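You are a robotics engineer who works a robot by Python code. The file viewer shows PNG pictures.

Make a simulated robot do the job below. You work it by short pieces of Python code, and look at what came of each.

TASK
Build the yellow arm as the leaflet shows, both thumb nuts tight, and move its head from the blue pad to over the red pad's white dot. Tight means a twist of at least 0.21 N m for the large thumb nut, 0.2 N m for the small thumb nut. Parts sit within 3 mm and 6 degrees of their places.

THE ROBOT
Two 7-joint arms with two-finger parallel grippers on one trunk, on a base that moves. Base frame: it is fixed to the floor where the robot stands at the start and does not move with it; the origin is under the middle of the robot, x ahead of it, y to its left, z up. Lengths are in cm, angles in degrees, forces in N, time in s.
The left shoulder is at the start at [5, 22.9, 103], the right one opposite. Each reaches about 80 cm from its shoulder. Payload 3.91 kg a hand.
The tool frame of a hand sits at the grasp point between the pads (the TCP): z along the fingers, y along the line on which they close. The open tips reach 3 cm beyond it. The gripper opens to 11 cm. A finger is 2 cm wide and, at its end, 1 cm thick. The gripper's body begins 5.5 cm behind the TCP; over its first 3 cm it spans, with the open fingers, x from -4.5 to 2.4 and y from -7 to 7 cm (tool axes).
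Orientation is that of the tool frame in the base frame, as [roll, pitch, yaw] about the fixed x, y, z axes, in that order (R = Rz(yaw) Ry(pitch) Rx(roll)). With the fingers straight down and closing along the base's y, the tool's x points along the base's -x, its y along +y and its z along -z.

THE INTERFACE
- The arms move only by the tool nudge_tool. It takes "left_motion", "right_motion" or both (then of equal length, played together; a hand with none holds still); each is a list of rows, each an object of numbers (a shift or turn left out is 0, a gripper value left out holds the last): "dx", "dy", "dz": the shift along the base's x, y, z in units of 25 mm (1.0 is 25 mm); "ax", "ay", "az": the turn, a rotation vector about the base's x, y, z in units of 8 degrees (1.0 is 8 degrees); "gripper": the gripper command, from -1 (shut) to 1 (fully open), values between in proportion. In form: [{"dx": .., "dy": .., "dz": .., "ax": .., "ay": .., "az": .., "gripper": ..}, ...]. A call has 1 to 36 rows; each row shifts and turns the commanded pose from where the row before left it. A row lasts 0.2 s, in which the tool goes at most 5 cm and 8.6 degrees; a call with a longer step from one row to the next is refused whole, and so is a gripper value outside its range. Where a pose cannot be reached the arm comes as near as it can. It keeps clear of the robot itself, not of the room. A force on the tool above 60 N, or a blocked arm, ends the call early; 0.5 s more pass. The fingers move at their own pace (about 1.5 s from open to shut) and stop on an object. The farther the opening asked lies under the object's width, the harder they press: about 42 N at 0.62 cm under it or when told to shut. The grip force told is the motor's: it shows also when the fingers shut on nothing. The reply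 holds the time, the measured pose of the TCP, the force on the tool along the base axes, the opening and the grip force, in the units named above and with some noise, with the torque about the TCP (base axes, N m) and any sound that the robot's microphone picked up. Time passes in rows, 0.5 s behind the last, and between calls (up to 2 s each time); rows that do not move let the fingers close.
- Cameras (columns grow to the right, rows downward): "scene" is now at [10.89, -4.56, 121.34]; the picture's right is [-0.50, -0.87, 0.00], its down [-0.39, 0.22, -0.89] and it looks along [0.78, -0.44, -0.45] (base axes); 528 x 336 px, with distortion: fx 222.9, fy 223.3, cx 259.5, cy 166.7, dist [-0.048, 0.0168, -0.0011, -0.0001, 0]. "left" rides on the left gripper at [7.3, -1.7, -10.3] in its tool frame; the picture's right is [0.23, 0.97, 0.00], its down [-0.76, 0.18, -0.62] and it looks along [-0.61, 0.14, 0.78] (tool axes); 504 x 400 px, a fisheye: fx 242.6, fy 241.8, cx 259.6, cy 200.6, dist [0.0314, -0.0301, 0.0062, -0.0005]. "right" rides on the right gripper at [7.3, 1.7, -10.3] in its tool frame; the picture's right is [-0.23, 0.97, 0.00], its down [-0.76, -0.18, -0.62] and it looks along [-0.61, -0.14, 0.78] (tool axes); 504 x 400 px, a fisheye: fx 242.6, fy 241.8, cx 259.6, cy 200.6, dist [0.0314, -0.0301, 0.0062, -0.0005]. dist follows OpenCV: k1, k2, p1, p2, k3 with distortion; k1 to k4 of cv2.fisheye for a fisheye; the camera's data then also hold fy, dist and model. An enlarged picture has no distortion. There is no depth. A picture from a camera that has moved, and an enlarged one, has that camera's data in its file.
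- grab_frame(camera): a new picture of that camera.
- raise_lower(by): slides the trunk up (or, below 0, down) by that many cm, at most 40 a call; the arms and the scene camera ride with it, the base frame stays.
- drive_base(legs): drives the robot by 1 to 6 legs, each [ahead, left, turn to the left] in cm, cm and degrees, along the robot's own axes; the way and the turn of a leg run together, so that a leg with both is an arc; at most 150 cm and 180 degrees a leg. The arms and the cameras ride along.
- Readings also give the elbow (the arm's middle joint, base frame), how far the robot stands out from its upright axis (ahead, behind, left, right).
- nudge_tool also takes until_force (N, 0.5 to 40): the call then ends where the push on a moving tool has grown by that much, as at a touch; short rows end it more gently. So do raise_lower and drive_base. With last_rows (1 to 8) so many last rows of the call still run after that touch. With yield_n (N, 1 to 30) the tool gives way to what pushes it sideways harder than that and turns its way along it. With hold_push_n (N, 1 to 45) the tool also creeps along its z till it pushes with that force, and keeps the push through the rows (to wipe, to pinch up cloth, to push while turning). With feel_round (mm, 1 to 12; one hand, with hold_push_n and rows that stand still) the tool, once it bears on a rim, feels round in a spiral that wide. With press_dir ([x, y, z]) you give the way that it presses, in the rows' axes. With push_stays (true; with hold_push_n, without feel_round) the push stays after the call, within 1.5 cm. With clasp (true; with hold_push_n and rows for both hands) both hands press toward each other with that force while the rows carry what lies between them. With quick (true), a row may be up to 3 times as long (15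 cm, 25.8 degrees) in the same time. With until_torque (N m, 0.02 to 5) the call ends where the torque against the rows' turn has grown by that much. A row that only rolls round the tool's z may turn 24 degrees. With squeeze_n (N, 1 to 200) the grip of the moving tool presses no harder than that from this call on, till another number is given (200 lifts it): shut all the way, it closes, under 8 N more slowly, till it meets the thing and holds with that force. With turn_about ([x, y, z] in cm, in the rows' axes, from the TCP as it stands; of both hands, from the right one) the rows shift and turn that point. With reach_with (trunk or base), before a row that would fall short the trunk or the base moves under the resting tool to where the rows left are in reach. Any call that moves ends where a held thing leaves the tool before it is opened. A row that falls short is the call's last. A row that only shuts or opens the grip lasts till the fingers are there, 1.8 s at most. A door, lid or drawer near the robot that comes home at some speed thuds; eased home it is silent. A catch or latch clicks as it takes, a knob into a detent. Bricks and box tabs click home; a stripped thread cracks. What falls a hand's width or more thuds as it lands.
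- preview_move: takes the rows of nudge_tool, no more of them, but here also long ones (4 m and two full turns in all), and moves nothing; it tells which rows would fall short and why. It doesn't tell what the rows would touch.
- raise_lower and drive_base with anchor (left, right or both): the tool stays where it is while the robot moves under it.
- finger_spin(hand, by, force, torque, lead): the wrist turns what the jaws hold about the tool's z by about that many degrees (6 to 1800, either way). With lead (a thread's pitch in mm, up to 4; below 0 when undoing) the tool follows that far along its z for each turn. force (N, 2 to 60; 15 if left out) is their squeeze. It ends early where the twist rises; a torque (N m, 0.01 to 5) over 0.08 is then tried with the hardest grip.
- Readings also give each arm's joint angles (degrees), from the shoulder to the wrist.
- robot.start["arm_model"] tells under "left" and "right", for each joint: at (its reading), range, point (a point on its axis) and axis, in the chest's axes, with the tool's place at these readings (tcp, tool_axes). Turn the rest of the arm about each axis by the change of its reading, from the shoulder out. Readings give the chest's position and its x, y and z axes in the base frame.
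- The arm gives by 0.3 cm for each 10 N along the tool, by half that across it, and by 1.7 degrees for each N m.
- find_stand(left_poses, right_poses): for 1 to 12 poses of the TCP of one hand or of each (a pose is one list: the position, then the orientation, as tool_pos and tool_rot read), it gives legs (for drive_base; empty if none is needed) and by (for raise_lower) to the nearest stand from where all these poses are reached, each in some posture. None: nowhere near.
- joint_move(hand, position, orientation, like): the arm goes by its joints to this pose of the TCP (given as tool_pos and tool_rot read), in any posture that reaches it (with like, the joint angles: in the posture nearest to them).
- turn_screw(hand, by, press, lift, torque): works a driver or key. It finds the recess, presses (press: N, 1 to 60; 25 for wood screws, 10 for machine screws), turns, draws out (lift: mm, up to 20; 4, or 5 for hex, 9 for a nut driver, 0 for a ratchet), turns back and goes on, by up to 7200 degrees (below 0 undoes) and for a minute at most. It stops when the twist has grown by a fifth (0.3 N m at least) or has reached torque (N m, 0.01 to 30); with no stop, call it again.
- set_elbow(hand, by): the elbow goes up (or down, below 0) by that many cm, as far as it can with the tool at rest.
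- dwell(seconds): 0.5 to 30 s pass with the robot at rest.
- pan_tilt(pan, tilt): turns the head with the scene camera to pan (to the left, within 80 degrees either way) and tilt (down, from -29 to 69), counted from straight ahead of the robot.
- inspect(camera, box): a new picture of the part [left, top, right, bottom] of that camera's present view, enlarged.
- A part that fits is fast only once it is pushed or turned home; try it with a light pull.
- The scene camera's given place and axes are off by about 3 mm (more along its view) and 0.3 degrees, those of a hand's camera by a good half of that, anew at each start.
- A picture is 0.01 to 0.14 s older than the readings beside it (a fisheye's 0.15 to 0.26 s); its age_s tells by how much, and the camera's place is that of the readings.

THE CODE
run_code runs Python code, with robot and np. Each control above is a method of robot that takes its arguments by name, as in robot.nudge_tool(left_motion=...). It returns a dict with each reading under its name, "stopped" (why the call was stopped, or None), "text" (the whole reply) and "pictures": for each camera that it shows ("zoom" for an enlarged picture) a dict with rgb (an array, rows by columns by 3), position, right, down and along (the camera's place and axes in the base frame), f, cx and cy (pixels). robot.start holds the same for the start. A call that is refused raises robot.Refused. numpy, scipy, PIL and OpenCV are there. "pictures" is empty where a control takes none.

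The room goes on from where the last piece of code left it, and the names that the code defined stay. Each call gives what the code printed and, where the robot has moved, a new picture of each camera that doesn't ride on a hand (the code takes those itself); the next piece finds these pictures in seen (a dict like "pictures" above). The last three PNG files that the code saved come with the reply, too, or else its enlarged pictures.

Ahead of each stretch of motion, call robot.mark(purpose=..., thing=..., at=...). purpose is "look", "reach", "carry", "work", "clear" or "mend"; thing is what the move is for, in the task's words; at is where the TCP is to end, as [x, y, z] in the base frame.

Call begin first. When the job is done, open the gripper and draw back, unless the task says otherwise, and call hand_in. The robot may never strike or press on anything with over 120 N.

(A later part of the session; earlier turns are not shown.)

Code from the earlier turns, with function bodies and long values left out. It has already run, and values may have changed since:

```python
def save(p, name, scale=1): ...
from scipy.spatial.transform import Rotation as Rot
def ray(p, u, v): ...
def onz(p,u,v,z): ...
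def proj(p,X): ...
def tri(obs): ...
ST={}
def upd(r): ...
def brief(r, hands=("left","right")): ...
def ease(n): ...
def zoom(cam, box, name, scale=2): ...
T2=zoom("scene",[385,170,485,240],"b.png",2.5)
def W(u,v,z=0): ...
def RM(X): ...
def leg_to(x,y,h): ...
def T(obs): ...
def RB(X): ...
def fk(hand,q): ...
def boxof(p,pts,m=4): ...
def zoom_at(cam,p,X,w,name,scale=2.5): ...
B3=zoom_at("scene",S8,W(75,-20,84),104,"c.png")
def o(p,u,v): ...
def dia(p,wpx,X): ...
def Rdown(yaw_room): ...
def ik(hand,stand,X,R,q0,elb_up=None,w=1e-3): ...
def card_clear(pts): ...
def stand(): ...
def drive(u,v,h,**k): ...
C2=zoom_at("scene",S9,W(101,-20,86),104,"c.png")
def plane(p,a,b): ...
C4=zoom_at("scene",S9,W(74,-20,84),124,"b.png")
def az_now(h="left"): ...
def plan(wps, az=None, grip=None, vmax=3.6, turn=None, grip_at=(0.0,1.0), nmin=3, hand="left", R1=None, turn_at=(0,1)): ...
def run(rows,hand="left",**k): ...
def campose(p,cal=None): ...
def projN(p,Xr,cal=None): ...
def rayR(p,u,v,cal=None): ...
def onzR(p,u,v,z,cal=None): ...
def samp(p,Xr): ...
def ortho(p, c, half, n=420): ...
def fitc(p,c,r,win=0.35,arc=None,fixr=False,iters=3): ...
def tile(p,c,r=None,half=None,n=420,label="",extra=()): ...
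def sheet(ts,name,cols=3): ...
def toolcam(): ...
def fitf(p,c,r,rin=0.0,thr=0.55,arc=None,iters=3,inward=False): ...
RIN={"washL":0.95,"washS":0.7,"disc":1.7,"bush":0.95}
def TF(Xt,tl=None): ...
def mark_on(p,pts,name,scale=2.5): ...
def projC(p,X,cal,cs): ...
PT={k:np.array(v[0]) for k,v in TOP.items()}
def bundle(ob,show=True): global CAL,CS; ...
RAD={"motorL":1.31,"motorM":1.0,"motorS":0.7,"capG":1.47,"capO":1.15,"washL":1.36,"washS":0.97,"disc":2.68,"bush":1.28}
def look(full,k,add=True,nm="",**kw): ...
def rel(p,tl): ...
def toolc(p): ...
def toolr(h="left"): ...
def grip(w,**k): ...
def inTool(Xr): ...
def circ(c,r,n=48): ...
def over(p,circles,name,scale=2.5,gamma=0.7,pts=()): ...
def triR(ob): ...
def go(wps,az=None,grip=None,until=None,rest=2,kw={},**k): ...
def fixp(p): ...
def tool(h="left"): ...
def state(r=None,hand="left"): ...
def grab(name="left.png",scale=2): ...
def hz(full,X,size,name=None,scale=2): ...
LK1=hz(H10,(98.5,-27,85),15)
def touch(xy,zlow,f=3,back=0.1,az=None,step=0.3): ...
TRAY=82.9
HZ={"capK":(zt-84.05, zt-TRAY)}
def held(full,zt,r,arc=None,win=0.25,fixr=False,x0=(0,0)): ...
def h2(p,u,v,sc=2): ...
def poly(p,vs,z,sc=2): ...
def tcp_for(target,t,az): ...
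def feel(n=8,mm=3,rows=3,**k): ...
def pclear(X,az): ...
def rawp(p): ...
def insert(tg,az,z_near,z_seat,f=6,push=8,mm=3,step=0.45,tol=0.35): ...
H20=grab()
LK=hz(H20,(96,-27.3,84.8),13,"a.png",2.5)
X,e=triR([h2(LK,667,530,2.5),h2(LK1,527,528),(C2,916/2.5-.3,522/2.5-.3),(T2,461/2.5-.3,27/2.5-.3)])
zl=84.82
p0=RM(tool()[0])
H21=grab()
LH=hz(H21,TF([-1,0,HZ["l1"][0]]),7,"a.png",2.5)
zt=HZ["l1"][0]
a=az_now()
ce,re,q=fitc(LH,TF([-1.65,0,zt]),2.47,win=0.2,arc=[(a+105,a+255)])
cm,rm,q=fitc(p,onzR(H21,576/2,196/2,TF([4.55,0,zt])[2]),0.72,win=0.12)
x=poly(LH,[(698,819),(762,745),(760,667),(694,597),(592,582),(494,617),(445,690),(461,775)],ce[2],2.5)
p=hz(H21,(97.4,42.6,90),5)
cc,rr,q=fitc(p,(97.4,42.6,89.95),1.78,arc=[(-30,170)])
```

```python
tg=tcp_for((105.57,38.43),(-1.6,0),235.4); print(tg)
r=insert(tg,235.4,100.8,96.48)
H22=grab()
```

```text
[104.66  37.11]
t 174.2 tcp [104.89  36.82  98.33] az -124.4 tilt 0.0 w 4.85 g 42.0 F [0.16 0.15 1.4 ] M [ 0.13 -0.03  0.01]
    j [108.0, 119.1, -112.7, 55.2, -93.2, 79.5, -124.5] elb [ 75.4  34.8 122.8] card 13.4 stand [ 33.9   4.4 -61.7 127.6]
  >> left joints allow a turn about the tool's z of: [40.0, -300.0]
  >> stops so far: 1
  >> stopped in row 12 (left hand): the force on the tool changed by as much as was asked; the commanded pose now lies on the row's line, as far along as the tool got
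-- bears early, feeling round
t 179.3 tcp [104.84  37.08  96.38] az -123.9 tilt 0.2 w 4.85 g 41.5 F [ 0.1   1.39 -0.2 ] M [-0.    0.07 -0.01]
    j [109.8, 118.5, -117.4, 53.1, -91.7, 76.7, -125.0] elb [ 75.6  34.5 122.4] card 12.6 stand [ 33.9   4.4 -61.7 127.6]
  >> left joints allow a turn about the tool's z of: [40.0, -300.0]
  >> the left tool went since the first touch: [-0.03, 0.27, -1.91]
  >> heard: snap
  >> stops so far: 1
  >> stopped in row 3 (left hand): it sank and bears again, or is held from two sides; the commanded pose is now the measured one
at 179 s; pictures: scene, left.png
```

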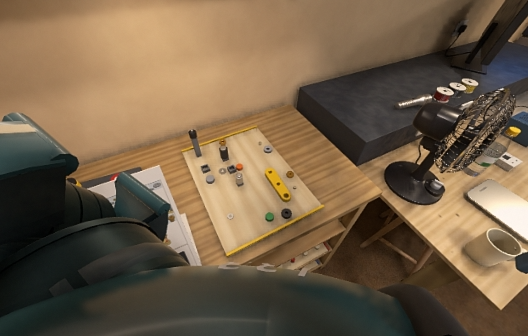

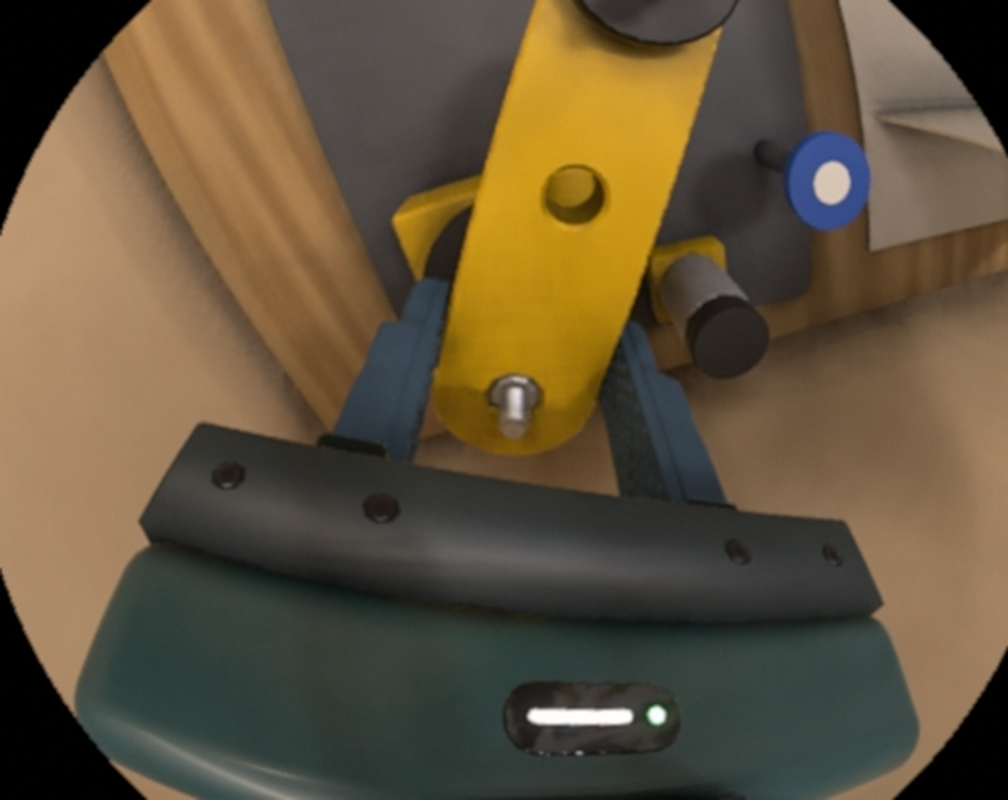

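```python
print("post by link",TF([-1.6,0,1.37]))
CMD={"p":tool()[0].copy(),"R":tool()[1].copy(),"t":ST["clock"]}
def cmdpose():
    if CMD["t"]!=ST["clock"]: CMD.update(p=tool()[0].copy(),R=tool()[1].copy(),t=ST["clock"])
    return CMD["p"],CMD["R"]
import inspect as _i
_tool=tool
_plan=plan
def plan(*a,**k):
    global tool
    cp=cmdpose(); tool=lambda h="left": cp
    try: return _plan(*a,**k)
    finally: tool=_tool
def run(rows,hand="left",**k):
    r=None
    for i in range(0,len(rows),36):
        cp,cR=cmdpose(); part=rows[i:i+36]
        r=upd(robot.nudge_tool(**{hand+"_motion":part},**k))
        if not r["stopped"] and "a touch" not in r["text"]:
            for w in part:
                cp=cp+2.5*np.array([w.get("dx",0),w.get("dy",0),w.get("dz",0)]); cR=Rot.from_rotvec(np.radians(8)*np.array([w.get("ax",0),w.get("ay",0),w.get("az",0)])).as_matrix()@cR
            mp,mR=tool(); al=0.4
            CMD.update(p=cp+al*(mp-cp),R=Rot.from_rotvec(al*Rot.from_matrix(mR@cR.T).as_rotvec()).as_matrix()@cR,t=ST["clock"])
        else: break
    state(r,hand); return r
def grip(w,**k): return run([{"gripper":float(np.clip(w/5.5-1,-1,1))}],**k)
robot.mark(purpose="clear", thing="yellow upper link", at=list(W(104.8,37.1,102)))
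r=grip(6.4)
p0=RM(tool()[0])
r=go([(p0[0],p0[1],100),(104,34,105)],az=250)
H23=grab()
LA=hz(H23,(102,33.5,95),17,"a.png",2.5)
```

```text
post by link [105.73  38.4   95.  ]
t 179.8 tcp [104.78  37.21  96.22] az -123.9 tilt 0.2 w 6.44 g 0.2 F [-0.76  0.08  0.2 ] M [ 0.04  0.02 -0.03]
    j [110.1, 118.3, -117.8, 52.6, -91.5, 76.6, -125.3] elb [ 75.8  34.4 122.5] card 12.6 stand [ 33.9   4.4 -61.7 127.6]
  >> left joints allow a turn about the tool's z of: [40.0, -300.0]
  >> stops so far: 1
t 181.4 tcp [103.99  33.92 104.93] az -109.7 tilt 0.2 w 6.44 g 0.0 F [-0.27 -0.5   0.1 ] M [ 0.    0.03 -0.02]
    j [97.4, 121.4, -97.4, 67.5, -93.2, 87.3, -101.5] elb [ 74.1  36.2 125.5] card 16.8 stand [ 33.9   4.4 -61.7 127.4]
  >> left joints allow a turn about the tool's z of: [70.0, -270.0]
  >> stops so far: 1
at 181 s; pictures: scene, left.png, a.png
```

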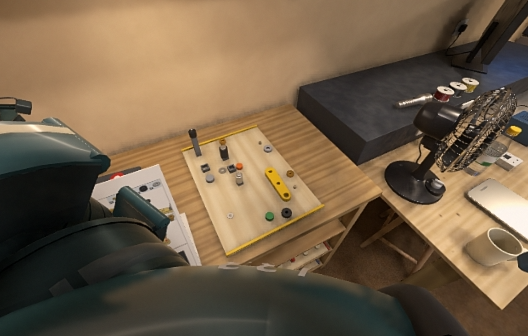

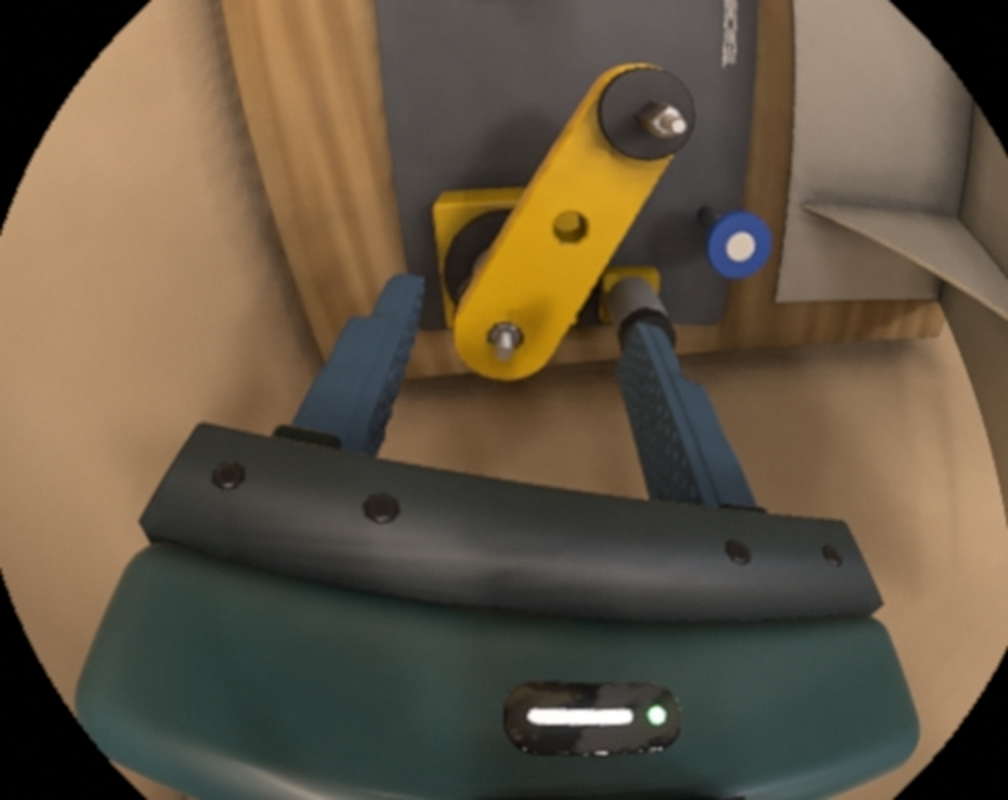

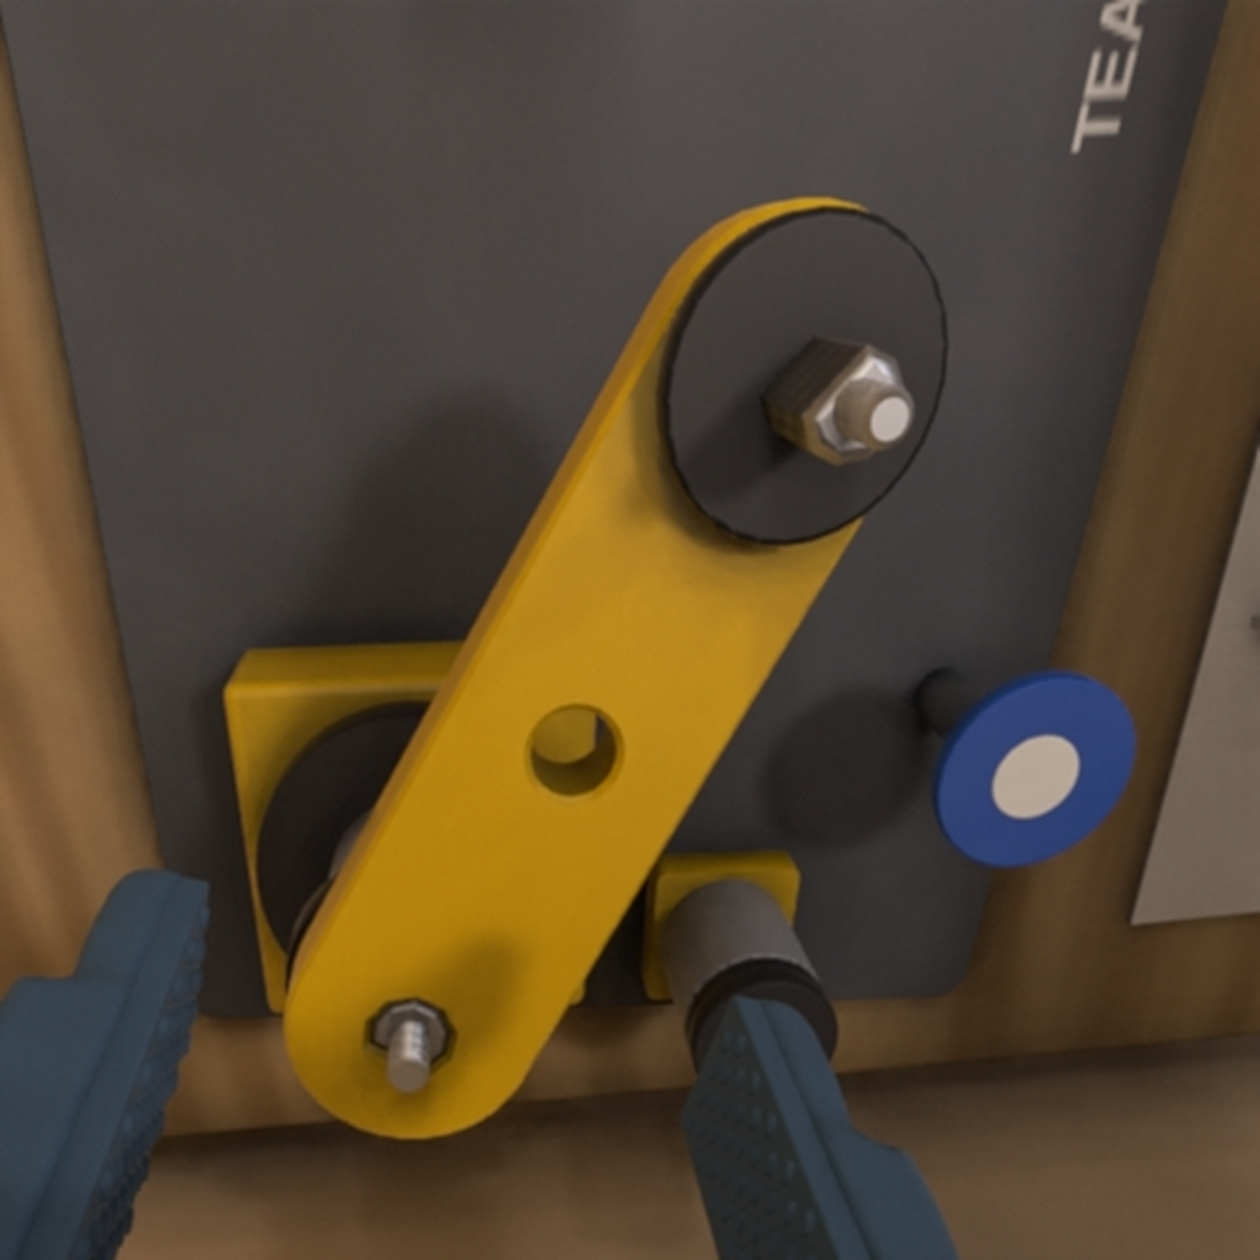

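```python
print("mid",onzR(*h2(LA,574,751,2.5),95.05),"elbow disc",fitc(LA,onzR(*h2(LA,808,376,2.5),95.95),1.75,win=0.2),"stud",onzR(*h2(LA,406,1076,2.5),96.75))
robot.mark(purpose="reach", thing="large washer", at=list(W(94.67,-13.77,85.9)))
r=go([(101,12,104),(96,-8,98),(94.67,-13.77,89.5)],az=270,grip=3.6)
H24=grab()
p,cc,rr,q=look(H24,"washL",nm="H24"); over(p,[(cc,rr),((cc[0],cc[1],TRAY),rr)],"a.png",2)
print(pclear((94.67,-13.77,86),270))
```

```text
mid [101.96  33.13  95.05] elbow disc (array([98.68, 28.37, 95.95]), 1.843517924504768, 0.9) stud [105.44  38.14  96.75]
t 185.9 tcp [ 94.69 -13.82  89.53] az -90.1 tilt 0.2 w 3.55 g 0.1 F [0.43 1.7  0.1 ] M [-0.01 -0.04 -0.01]
    j [85.6, 64.3, -119.9, 81.0, -86.0, 56.1, -12.3] elb [ 87.7  10.4 125.1] card 14.3 stand [ 33.9   4.4 -61.7 127.2]
  >> left joints allow a turn about the tool's z of: [160.0, -180.0]
  >> stops so far: 1
washL [ 94.72 -13.91  83.04] r 1.362 q 0.29 off [ 0.06 -0.14  0.  ]
pred q[  80.   60. -120.   76.  -85.   52.  -14.] err 0.0 elb [ 87.2   8.8 123.4] card 12.8
at 186 s; pictures: scene, left.png, a.png
```

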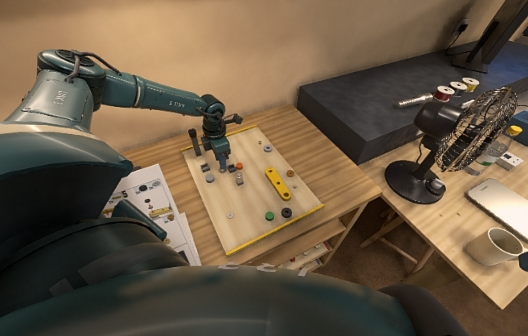

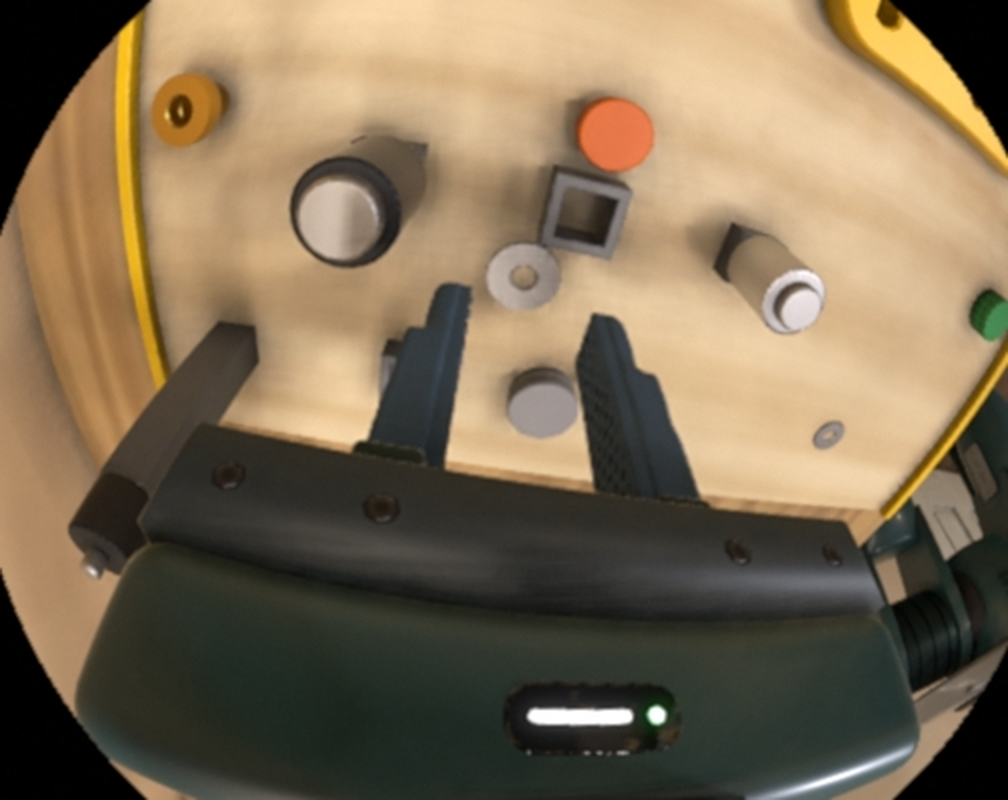

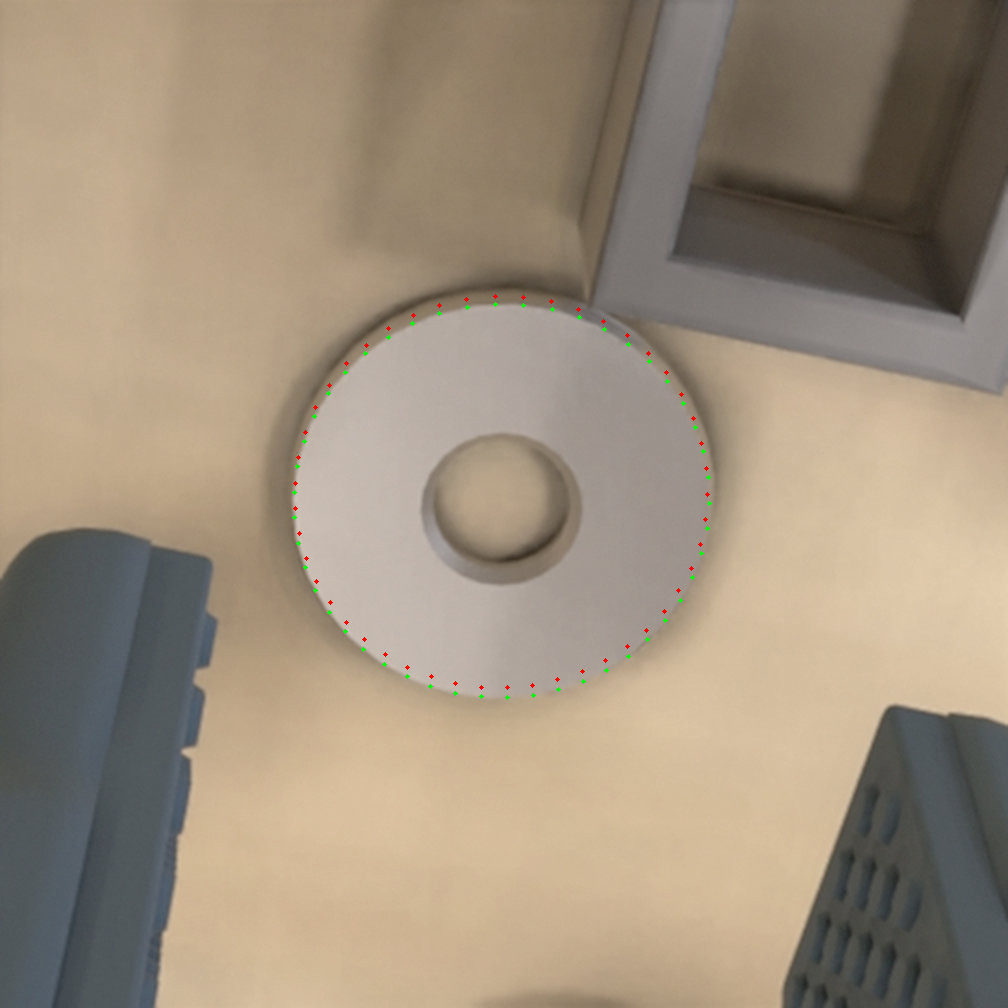

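```python
cc,rr,q=fitc(p,onzR(*h2(p,502,503),83.15),1.36,win=0.05); print(cc,rr,q)
r=touch((cc[0],cc[1]+0.03),85.55,f=2.5,back=0.02,az=270)
r=grip(0,squeeze_n=15)
H25=grab(None); zt=RM(tool()[0])[2]
ph=hz(H25,TF([0,0,2.8]),5,"a.png",2)
```

```text
[ 94.73 -13.96  83.15] 1.358174981286932 0.8444444444444444
t 190.0 tcp [ 94.75 -14.04  85.92] az -90.1 tilt 0.3 w 3.55 g 0.0 F [-0.25  0.13  0.1 ] M [ 0.03  0.01 -0.03]
    j [79.9, 60.7, -119.5, 75.8, -84.6, 51.6, -13.8] elb [ 87.4   8.7 123.4] card 12.8 stand [ 33.9   4.4 -61.7 127.2]
  >> left joints allow a turn about the tool's z of: [150.0, -190.0]
  >> a touch in row 17; it went on from row 18
  >> stops so far: 1
t 191.3 tcp [ 94.77 -14.02  85.92] az -90.1 tilt 0.3 w 2.74 g 12.4 F [ 0.05  0.54 -0.1 ] M [-0.03 -0.03  0.01]
    j [79.9, 60.7, -119.5, 75.8, -84.7, 51.6, -13.8] elb [ 87.4   8.7 123.4] card 12.8 stand [ 33.9   4.4 -61.7 127.2]
  >> left joints allow a turn about the tool's z of: [150.0, -190.0]
  >> stops so far: 1
at 191 s; pictures: scene, a.png
```

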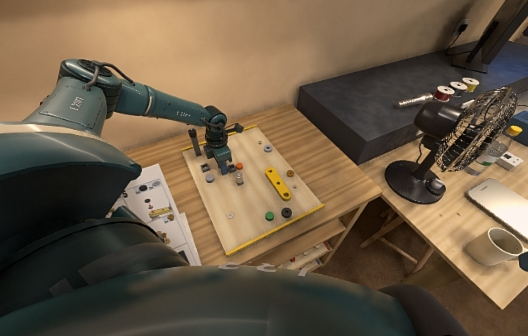

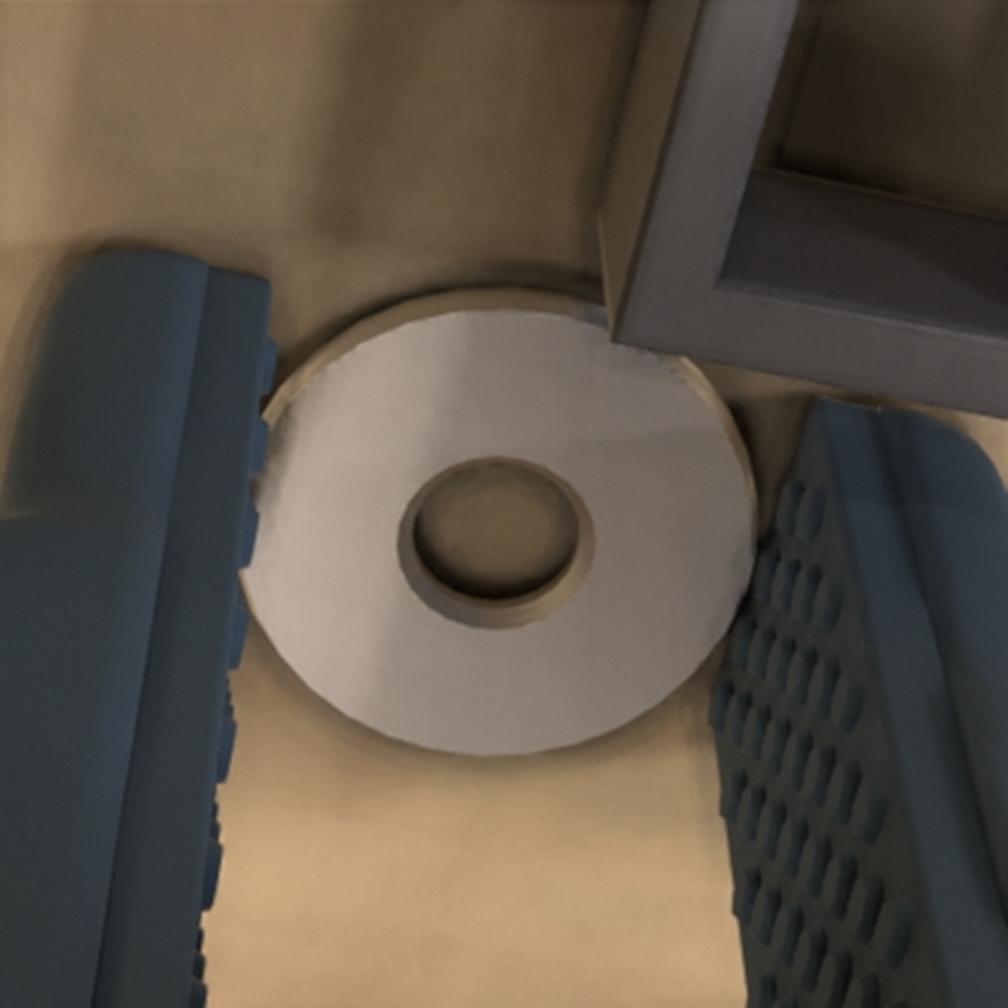

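```python
HZ["washL"]=(zt-83.15, zt-TRAY)
robot.mark(purpose="carry", thing="large washer", at=list(W(105.66,38.35,98.1)))
p0=RM(tool()[0])
r=go([(p0[0],p0[1],91),(96.5,-6,100),(102,15,105),(105.66,38.35,104.5)],az=290)
H26=grab()
ph,c,rr,tW=held(H26,HZ["washL"][0],1.36,arc=[(-110,-30),(60,160)],win=0.15)
P0=PT["post"]
p=hz(H26,(P0[0],P0[1],96.75),5); cs_,r_,q=fitf(p,P0,0.31,thr=0.3); print("stud",cs_,r_,q)
over(p,[(c,rr),(P0,0.31),((P0[0],P0[1],95.05),2.45),((P0[0],P0[1],95.05),0.95)],"a.png",2)
```

```text
t 196.4 tcp [105.66  38.44 104.36] az -70.1 tilt 0.4 w 2.74 g 12.8 F [ 0.73  0.01 -0.6 ] M [0.01 0.06 0.02]
    j [102.8, 117.8, -99.1, 52.7, -96.5, 88.0, -72.7] elb [ 75.6  35.  124.9] card 16.3 stand [ 33.9   4.4 -61.7 127.7]
  >> left joints allow a turn about the tool's z of: [100.0, -250.0]
  >> stops so far: 1
held [-0.07 -0.02  2.77] r 1.410 q 1.00
stud [105.65  38.35  96.75] 0.2958293032110534 1.0
at 196 s; pictures: scene, left.png, a.png
```

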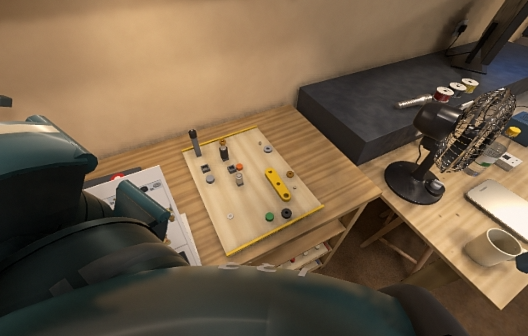

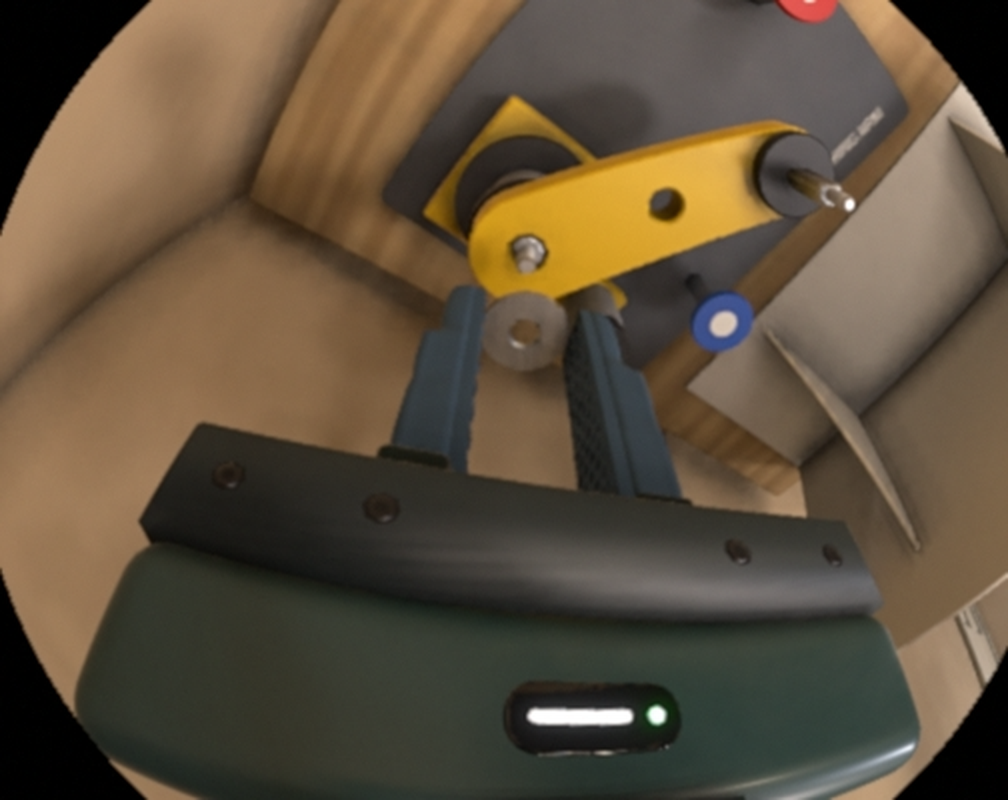

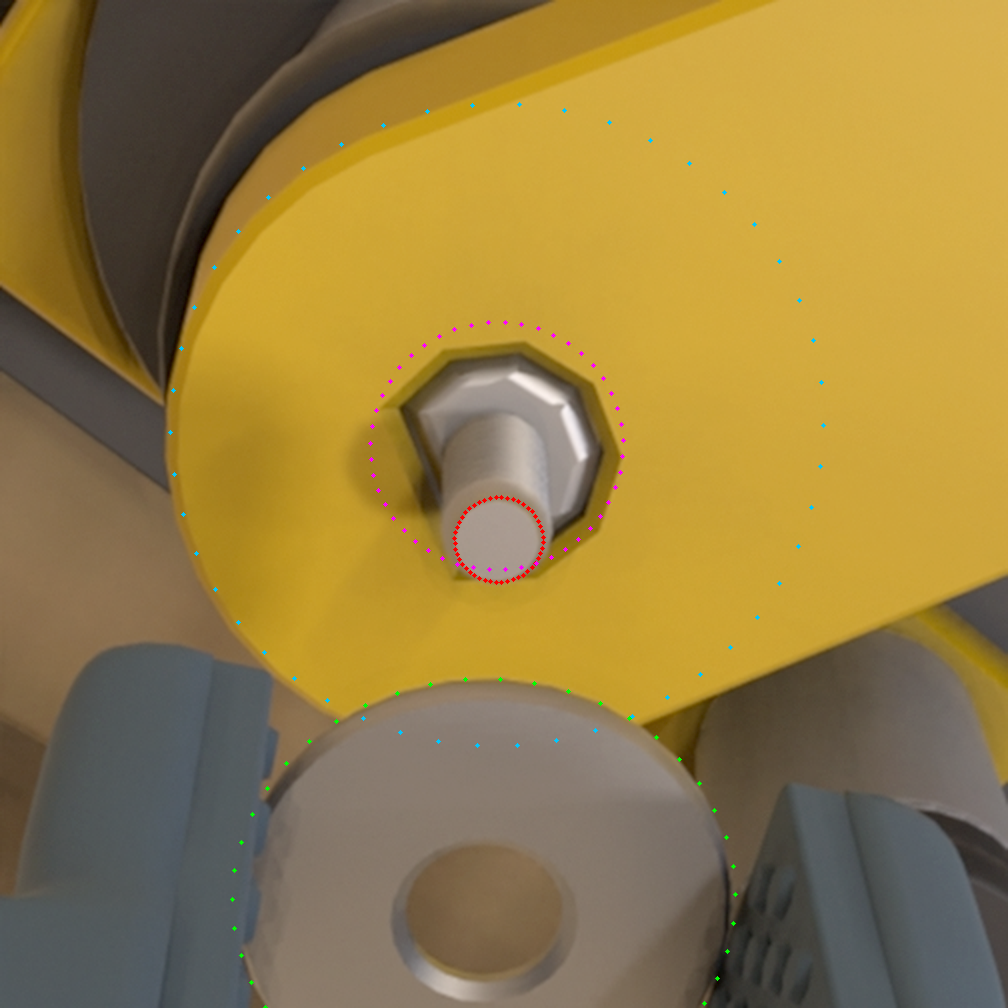

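```python
cw=onzR(*h2(p,485,921),TF([0,0,HZ["washL"][0]])[2]); tW=inTool(cw); print(tW)
tg=tcp_for((105.64,38.40),tW,290); print(tg)
r=go([(*tg,102),(*tg,100.15)],az=290,vmax=1.2)
H27=grab(None); p=hz(H27,(105.64,38.4,96.5),5)
cw=TF(tW); print("washer now",cw)
over(p,[(cw,0.53),((105.64,38.40,96.65),0.31),((105.64,38.40,95.1),0.95),((105.64,38.40,95.1),2.45)],"a.png",2)
```

```text
[-0.13  0.    2.77]
[105.68  38.28]
t 198.1 tcp [105.72  38.33 100.07] az -70.0 tilt 0.1 w 2.74 g 11.9 F [ 0.77  0.23 -0.7 ] M [ 0.02 -0.   -0.02]
    j [107.3, 117.2, -109.2, 49.8, -93.7, 82.2, -73.9] elb [ 76.1  34.3 123.5] card 14.4 stand [ 33.9   4.4 -61.7 127.7]
  >> left joints allow a turn about the tool's z of: [90.0, -250.0]
  >> stops so far: 1
washer now [105.68  38.46  97.3 ]
at 198 s; pictures: scene, a.png
```

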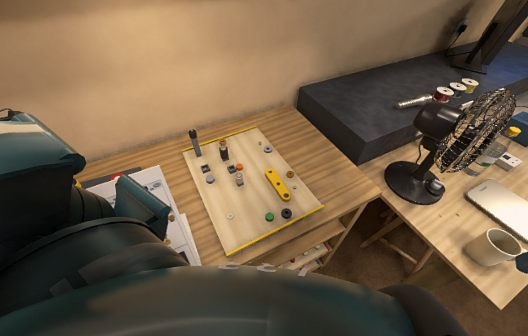

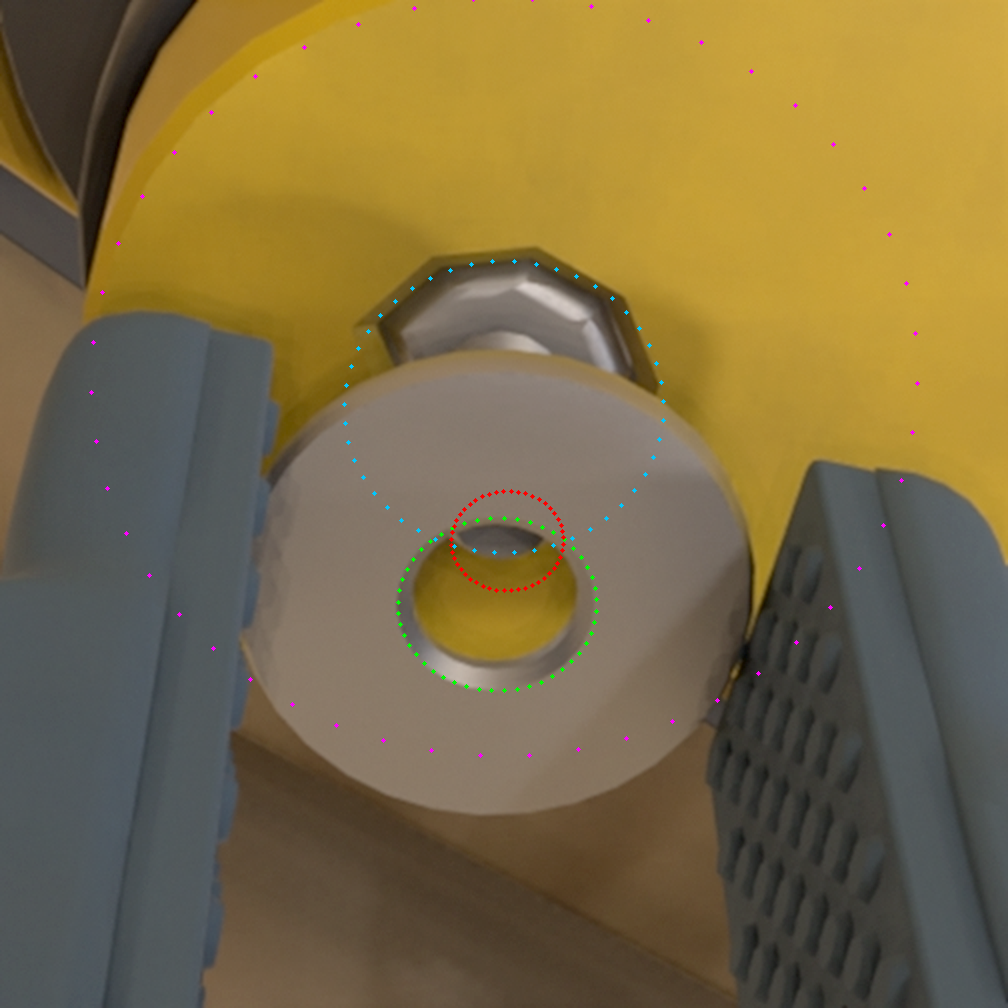

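```python
def rel_xy(d): c=RM(cmdpose()[0]); return np.array([c[0]+d[0],c[1]+d[1]])
tg=rel_xy((-0.01,-0.13))
r=go([(*tg,99.7),(*tg,97.8)],az=290,vmax=0.22,until=2.5)
H28=grab(None); p=hz(H28,(105.64,38.4,95.5),5,"a.png",2)
```

```text
t 200.1 tcp [105.53  38.11  99.38] az -70.0 tilt 0.0 w 2.74 g 12.6 F [ 0.47 -0.17 -0.2 ] M [ 0.04 -0.04 -0.03]
    j [108.1, 117.2, -111.1, 49.7, -93.2, 81.1, -73.7] elb [ 75.9  34.  123.1] card 14.1 stand [ 33.9   4.4 -61.7 127.7]
  >> left joints allow a turn about the tool's z of: [90.0, -240.0]
  >> stops so far: 1
  >> stopped in row 7 (left hand): the force on the tool changed by as much as was asked; the commanded pose now lies on the row's line, as far along as the tool got
at 200 s; pictures: scene, a.png
```

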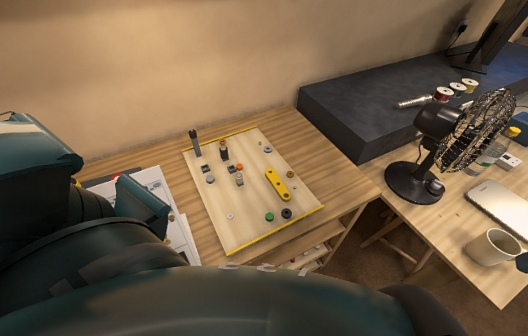

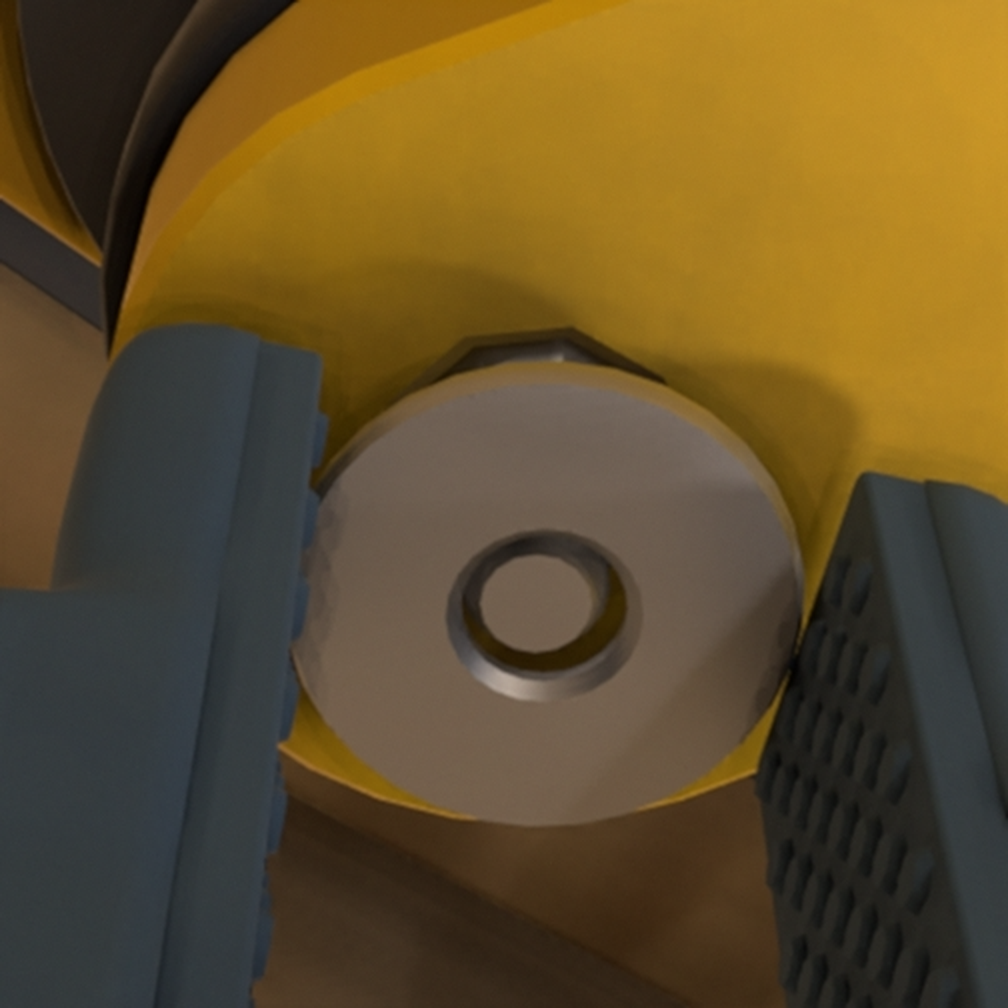

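```python
tg=rel_xy((0.03,0.02))
r=go([(*tg,99.2),(*tg,97.8)],az=290,vmax=0.25,until=5)
H28=grab(None); p=hz(H28,(105.64,38.4,95.5),5,"a.png",2)
```

```text
t 202.5 tcp [105.69  38.14  98.14] az -70.0 tilt 0.1 w 2.74 g 12.7 F [-0.37 -0.84 -0.4 ] M [-0.01 -0.   -0.01]
    j [109.8, 116.6, -114.4, 48.3, -92.3, 79.3, -74.3] elb [ 76.6  33.8 123.2] card 13.6 stand [ 33.9   4.4 -61.7 127.7]
  >> left joints allow a turn about the tool's z of: [90.0, -240.0]
  >> stops so far: 1
  >> stopped in row 10 (left hand): the force on the tool changed by as much as was asked; the commanded pose now lies on the row's line, as far along as the tool got
at 202 s; pictures: scene, a.png
```

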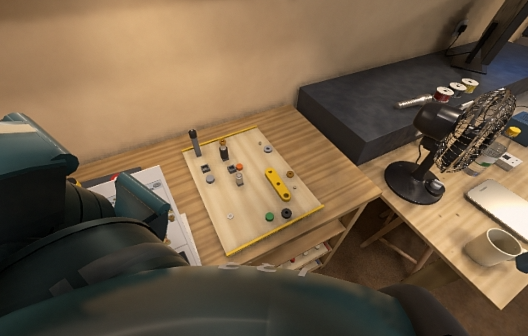

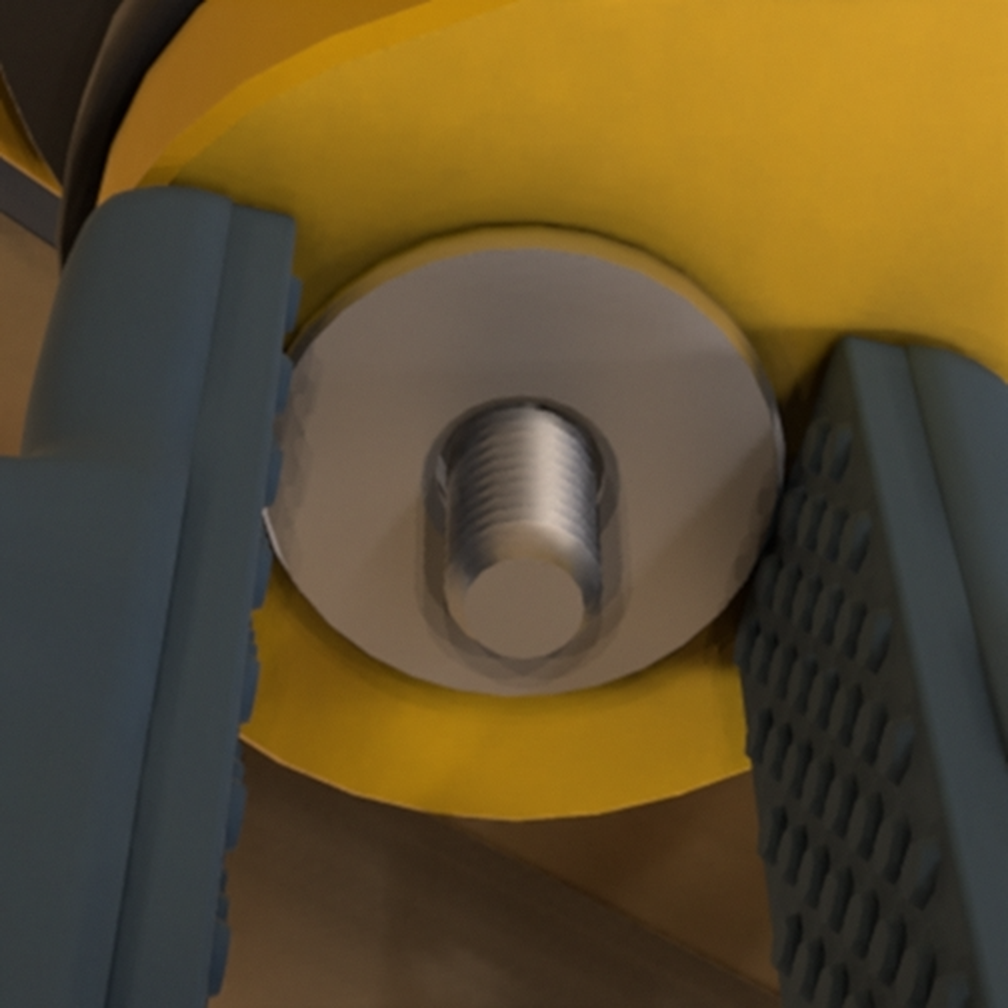

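```python
PT["post"]=np.array([105.65,38.32,96.55])
robot.mark(purpose="clear", thing="large washer", at=list(W(105.7,38.2,103)))
r=grip(4.1)
robot.mark(purpose="reach", thing="large thumb nut", at=list(W(69.2,-24.7,86.2)))
p0=RM(tool()[0])
PT["nutL"]=np.array([69.2,-24.75,84.35]); RAD["nutL"]=1.55; RIN["nutL"]=1.0
r=go([(p0[0],p0[1],102.5),(104,28,105),(97,0,104),(80,-21,99),(69.2,-24.75,91)],az=360,turn_at=(0.1,1))
H29=grab()
p=hz(H29,PT["nutL"],6,"a.png",2)
print(pclear((69.2,-24.7,86.2),360))
```

```text
t 203.1 tcp [105.62  38.26  98.18] az -69.9 tilt 0.1 w 4.11 g 0.0 F [-0.45 -0.24 -0.4 ] M [ 0.03 -0.01 -0.02]
    j [109.6, 116.9, -114.2, 48.7, -92.3, 79.3, -74.2] elb [ 76.2  34.1 122.8] card 13.5 stand [ 33.9   4.4 -61.7 127.7]
  >> left joints allow a turn about the tool's z of: [90.0, -240.0]
  >> stops so far: 1
t 210.3 tcp [ 69.35 -24.57  90.94] az -0.1 tilt 0.1 w 4.11 g 0.0 F [ 0.75 -0.4  -0.5 ] M [ 0.02 -0.03 -0.03]
    j [83.0, 39.6, -114.2, 102.5, -102.5, 63.6, 128.8] elb [ 84.2  -2.5 123.5] card 16.1 stand [ 33.9   4.4 -61.7 127.5]
  >> left joints allow a turn about the tool's z of: [300.0, -40.0]
  >> stops so far: 1
pred q[  78.   36. -116.   96. -105.   59.  128.] err 0.0 elb [ 83.3  -3.4 121.1] card 14.2
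at 210 s; pictures: scene, left.png, a.png
```

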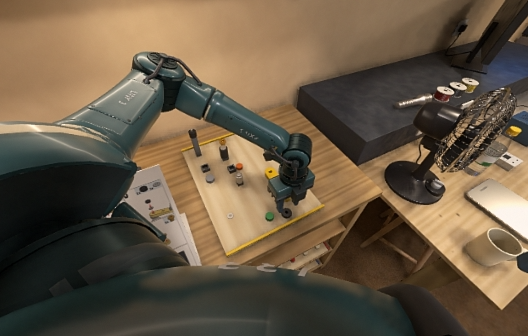

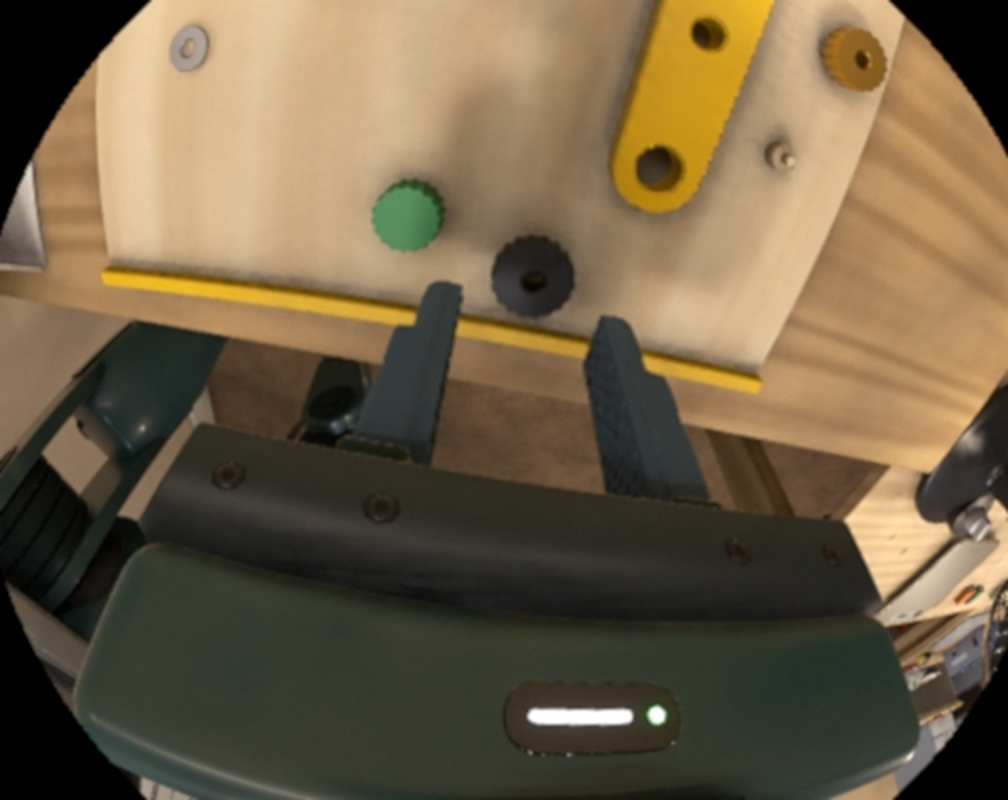

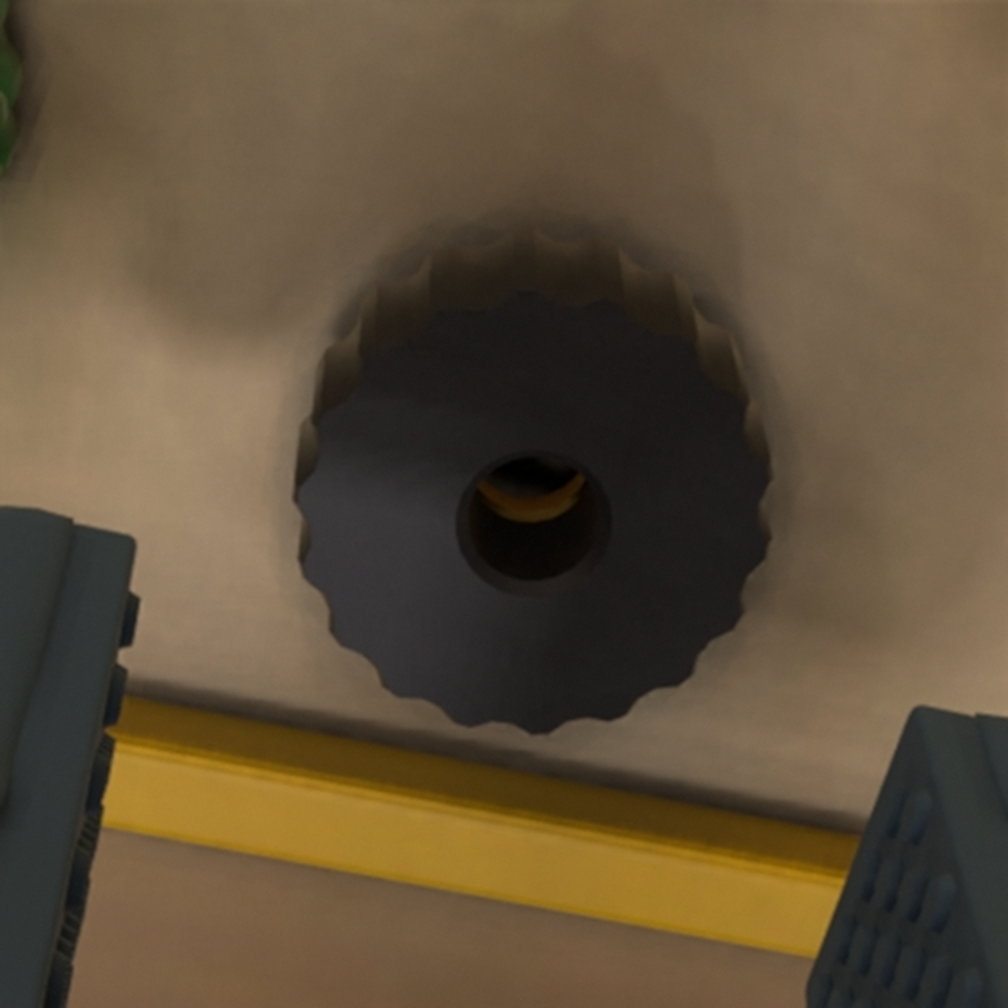

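```python
def sc(p,u,v): return h2(p,u,v,2.5)
X,e=triR([h2(p,534,524),sc(C4,864,577),sc(B3,908,553),sc(T2,690,599)]); print("nutL",X,e); PT["nutL"]=X
tips=[(298,497),(302,563),(331,637),(385,690),(463,726),(540,734),(617,719),(690,679),(744,610),(771,538)]
x=poly(p,tips,X[2])
over(p,[((x[0],x[1],X[2]),x[2]),((x[0],x[1],83.25),x[2])],"a.png",2)
pk=hz(H29,(70.6,-19.7,84.2),5,"b.png",2)
pn=hz(H29,(81.7,-33.9,84.3),6,"c.png",2)
L2B=hz(H29,(76,-27.9,84.5),9)
```

```text
nutL [ 69.26 -24.84  84.21] [0.09, 0.1, 0.08, 0.08]
[ 69.24 -24.93   1.59] [  96.1  113.2  134.   153.6  175.9 -164.2 -144.2 -123.  -100.3  -80.6] [1.58 1.58 1.61 1.6  1.59 1.58 1.58 1.6  1.58 1.6 ]
at 210 s; pictures: a.png, b.png, c.png
```

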